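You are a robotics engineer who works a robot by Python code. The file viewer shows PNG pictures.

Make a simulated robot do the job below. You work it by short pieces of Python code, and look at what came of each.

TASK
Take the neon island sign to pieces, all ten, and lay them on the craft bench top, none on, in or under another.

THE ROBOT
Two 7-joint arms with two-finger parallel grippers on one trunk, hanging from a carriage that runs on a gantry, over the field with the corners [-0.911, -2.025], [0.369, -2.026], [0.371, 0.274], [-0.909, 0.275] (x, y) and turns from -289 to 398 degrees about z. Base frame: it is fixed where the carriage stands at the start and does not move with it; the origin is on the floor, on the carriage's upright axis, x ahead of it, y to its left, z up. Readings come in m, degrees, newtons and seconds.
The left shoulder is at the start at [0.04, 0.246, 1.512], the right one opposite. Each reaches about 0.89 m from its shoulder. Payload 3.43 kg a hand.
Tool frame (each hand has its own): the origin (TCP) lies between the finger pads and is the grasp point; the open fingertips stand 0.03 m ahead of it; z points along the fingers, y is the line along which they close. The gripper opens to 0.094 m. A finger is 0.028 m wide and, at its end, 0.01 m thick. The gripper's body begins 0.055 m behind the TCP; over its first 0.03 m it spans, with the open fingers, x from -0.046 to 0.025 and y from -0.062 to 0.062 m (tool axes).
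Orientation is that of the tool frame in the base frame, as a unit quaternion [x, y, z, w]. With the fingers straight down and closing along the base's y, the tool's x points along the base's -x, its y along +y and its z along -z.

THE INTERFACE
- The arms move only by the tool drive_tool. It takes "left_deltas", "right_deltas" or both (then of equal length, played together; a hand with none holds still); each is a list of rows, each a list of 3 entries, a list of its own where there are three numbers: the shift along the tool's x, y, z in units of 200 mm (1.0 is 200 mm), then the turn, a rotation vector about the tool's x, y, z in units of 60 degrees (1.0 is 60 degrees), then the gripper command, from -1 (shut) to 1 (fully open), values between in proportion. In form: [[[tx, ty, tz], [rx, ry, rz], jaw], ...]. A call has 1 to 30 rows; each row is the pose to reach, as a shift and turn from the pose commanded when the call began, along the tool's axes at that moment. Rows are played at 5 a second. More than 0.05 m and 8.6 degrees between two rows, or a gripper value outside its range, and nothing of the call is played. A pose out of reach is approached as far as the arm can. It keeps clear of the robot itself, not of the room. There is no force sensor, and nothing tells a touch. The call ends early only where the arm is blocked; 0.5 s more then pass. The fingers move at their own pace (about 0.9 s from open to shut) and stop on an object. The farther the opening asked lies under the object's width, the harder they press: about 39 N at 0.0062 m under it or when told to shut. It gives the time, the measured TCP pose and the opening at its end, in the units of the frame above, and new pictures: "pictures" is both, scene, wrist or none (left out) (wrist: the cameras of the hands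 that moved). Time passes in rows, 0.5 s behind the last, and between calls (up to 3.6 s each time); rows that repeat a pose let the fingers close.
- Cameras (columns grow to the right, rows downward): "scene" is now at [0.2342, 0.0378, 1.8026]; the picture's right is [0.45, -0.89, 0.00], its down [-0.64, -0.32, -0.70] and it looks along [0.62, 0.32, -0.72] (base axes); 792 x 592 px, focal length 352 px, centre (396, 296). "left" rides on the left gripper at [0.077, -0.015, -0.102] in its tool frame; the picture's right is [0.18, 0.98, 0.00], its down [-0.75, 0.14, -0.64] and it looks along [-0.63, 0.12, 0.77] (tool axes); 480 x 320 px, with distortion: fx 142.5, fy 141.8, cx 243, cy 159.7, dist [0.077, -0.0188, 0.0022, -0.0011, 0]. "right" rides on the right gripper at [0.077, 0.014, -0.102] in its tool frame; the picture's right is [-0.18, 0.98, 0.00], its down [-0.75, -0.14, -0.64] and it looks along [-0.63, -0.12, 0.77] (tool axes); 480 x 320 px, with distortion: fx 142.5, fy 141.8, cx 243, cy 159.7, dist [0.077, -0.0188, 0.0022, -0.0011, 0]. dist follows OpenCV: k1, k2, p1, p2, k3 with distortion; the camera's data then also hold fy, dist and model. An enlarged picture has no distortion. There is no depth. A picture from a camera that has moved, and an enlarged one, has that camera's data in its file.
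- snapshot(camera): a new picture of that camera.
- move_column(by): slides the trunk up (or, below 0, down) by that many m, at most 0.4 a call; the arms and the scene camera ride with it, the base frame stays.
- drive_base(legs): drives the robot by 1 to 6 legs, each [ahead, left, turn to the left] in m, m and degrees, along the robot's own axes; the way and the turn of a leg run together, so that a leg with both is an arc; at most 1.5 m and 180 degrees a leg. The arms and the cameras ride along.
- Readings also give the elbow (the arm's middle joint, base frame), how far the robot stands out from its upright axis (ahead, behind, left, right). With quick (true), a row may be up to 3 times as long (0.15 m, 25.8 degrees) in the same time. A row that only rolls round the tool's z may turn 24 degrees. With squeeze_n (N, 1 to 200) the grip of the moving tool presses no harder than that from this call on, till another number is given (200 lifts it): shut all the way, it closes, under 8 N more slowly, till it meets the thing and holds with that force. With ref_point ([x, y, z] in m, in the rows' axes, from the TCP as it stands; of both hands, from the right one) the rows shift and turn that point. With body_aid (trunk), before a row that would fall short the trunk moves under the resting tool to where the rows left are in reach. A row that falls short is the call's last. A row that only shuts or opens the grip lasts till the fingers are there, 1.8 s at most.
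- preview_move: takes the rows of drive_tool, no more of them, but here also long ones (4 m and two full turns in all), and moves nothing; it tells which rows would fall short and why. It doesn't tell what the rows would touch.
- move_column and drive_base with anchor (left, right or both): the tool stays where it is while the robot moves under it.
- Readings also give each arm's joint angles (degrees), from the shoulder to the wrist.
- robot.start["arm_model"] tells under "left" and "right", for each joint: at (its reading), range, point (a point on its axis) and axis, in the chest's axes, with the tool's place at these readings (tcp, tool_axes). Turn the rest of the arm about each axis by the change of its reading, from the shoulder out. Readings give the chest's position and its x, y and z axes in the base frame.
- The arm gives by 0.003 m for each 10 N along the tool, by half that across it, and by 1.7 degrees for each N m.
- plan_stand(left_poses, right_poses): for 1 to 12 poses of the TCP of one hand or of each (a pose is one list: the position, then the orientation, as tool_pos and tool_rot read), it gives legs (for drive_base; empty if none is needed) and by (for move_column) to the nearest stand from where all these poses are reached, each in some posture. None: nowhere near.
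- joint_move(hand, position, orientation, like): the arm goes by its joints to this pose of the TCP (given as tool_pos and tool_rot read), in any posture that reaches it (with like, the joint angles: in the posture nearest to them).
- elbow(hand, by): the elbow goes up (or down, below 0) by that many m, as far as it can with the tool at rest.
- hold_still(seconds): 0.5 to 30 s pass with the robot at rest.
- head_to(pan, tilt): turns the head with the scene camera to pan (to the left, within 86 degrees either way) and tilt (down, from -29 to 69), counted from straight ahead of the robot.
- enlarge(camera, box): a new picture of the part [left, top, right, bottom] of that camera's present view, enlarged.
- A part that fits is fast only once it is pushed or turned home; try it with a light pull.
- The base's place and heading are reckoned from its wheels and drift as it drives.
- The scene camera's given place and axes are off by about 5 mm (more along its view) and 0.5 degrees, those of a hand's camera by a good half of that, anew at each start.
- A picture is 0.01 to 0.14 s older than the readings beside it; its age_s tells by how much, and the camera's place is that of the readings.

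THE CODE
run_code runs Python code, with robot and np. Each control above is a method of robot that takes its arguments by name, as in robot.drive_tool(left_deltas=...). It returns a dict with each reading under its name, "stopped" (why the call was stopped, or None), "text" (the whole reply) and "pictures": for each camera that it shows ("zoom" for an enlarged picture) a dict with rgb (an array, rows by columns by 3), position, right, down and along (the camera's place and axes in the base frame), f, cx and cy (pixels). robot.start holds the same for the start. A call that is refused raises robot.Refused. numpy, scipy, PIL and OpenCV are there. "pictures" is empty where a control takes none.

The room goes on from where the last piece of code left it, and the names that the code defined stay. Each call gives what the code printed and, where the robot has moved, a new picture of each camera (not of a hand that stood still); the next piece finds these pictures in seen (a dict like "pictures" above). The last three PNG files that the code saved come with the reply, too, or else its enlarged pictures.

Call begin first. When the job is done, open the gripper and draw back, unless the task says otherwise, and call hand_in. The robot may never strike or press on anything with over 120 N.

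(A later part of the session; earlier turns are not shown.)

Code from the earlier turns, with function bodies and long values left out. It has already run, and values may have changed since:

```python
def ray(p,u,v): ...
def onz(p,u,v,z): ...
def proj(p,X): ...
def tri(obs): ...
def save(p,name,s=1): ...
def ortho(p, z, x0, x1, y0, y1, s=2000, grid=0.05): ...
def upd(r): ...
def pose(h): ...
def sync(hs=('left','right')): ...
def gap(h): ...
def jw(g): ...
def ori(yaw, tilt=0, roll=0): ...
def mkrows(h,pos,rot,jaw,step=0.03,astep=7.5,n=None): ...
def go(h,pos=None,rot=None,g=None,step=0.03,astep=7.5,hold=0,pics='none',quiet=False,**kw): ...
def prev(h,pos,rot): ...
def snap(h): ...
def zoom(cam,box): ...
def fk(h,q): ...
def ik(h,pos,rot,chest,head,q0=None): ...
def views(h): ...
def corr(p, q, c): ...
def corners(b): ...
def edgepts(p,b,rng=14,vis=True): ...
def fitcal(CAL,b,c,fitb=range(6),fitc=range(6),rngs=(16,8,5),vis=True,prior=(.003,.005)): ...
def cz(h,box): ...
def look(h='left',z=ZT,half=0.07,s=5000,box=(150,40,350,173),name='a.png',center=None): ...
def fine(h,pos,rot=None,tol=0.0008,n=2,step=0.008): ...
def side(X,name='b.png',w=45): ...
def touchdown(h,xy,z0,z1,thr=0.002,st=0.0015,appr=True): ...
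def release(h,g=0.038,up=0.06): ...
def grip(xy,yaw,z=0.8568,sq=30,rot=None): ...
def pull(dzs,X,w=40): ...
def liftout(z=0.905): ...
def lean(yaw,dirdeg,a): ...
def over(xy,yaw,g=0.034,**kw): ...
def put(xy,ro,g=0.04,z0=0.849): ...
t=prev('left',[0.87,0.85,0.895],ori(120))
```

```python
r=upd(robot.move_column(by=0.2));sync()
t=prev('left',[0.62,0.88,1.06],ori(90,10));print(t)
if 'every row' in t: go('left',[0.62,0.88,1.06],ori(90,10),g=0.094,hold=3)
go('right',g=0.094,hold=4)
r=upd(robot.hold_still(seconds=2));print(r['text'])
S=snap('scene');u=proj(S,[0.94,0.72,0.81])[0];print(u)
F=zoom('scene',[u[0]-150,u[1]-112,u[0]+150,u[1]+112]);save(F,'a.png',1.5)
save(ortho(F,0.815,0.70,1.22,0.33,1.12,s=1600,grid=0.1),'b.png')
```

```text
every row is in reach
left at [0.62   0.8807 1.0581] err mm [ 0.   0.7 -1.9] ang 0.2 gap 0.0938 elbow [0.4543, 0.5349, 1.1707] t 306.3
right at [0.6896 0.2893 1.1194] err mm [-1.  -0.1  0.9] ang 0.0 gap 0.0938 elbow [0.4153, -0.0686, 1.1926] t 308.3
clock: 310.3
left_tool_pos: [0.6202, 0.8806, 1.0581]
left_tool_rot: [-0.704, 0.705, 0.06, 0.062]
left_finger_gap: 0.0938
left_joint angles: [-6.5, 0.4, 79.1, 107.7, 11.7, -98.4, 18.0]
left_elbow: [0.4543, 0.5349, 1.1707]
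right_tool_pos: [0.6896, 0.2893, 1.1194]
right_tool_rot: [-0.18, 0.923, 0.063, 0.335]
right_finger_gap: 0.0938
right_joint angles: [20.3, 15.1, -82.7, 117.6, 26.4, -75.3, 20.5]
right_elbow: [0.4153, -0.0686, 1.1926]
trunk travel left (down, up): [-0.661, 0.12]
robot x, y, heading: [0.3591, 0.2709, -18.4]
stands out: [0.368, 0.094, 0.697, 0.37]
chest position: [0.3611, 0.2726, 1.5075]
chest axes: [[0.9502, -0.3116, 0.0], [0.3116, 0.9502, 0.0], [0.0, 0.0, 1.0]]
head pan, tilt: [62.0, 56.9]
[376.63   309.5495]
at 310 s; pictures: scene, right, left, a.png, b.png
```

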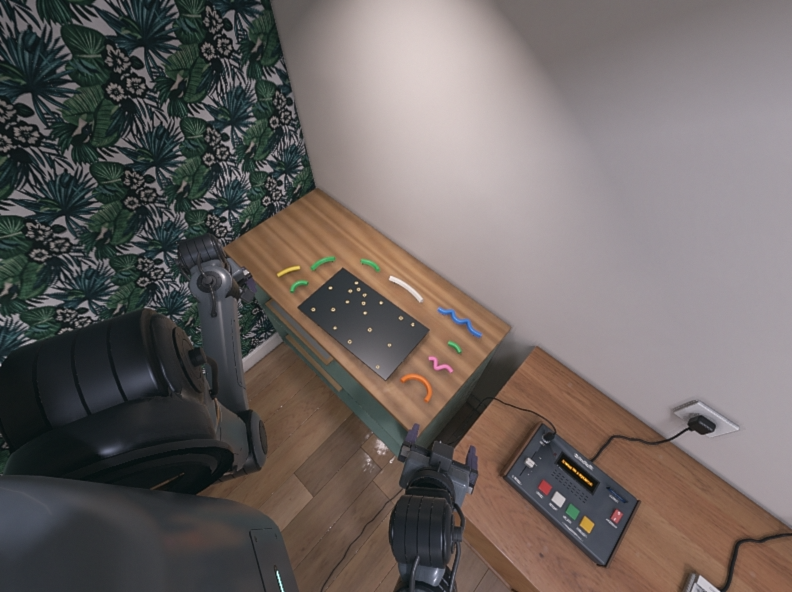

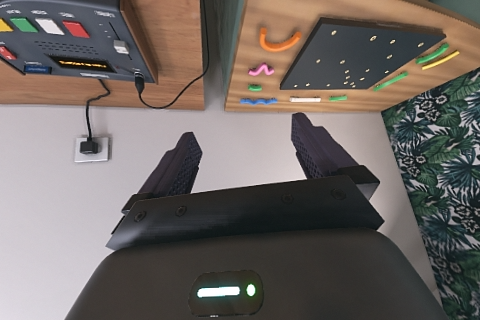

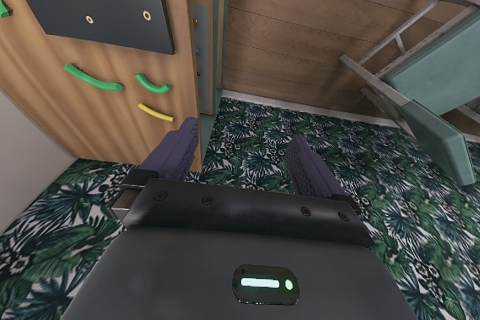

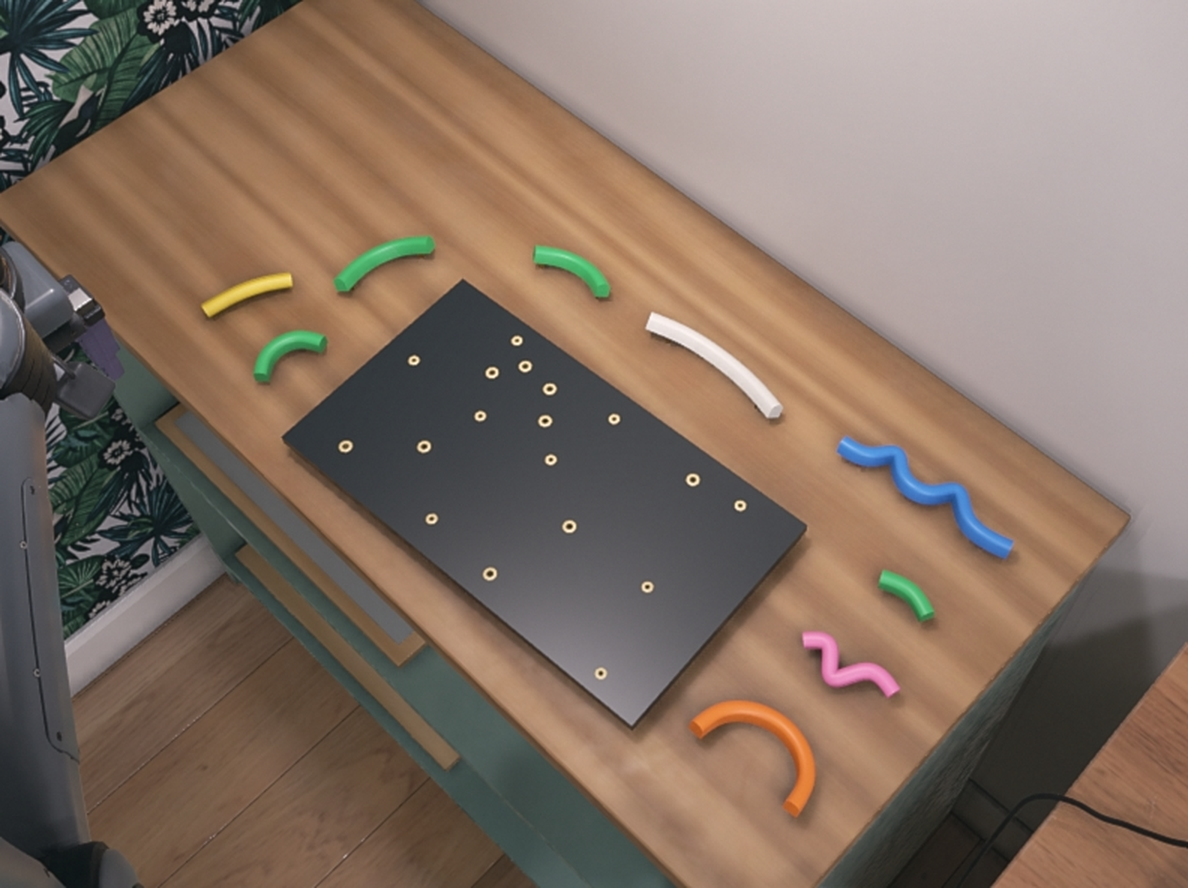

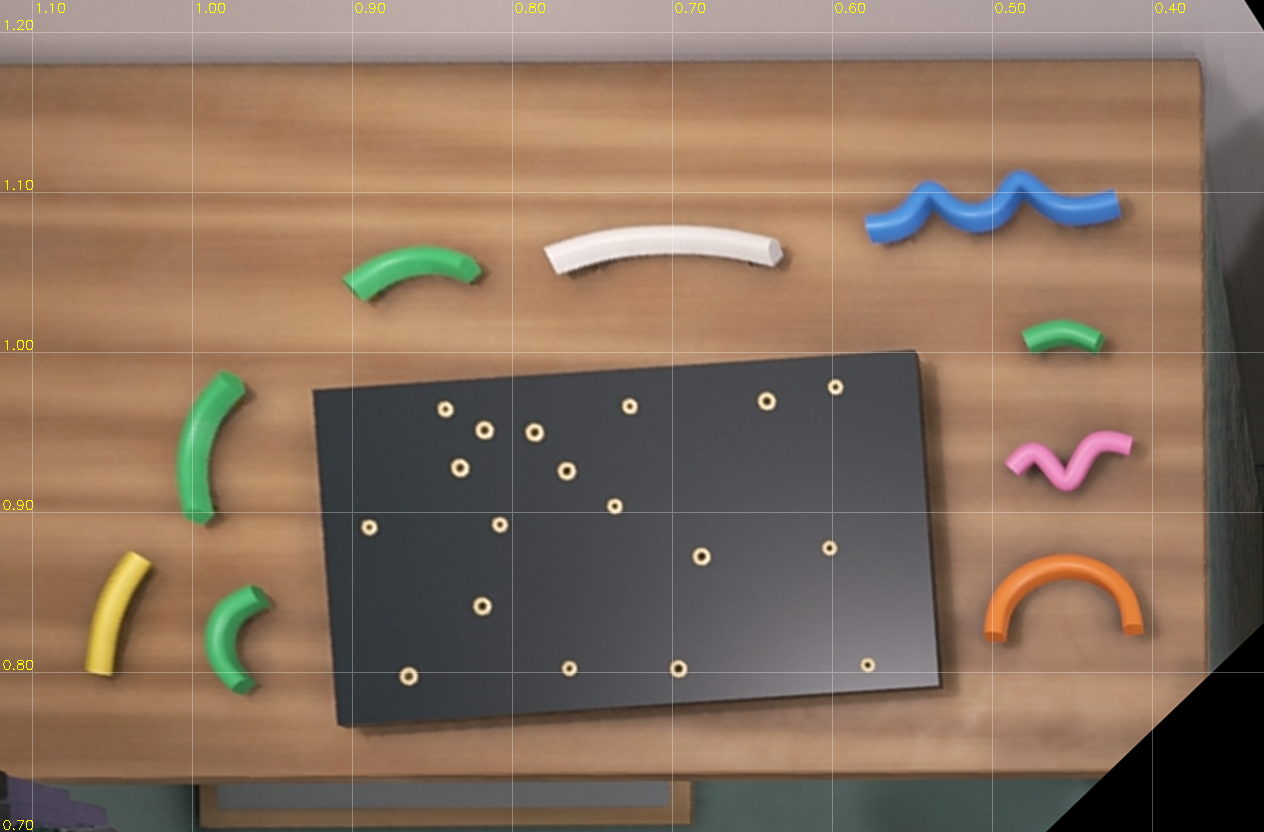

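Request:
hand_in()

```text
Handed in.
```

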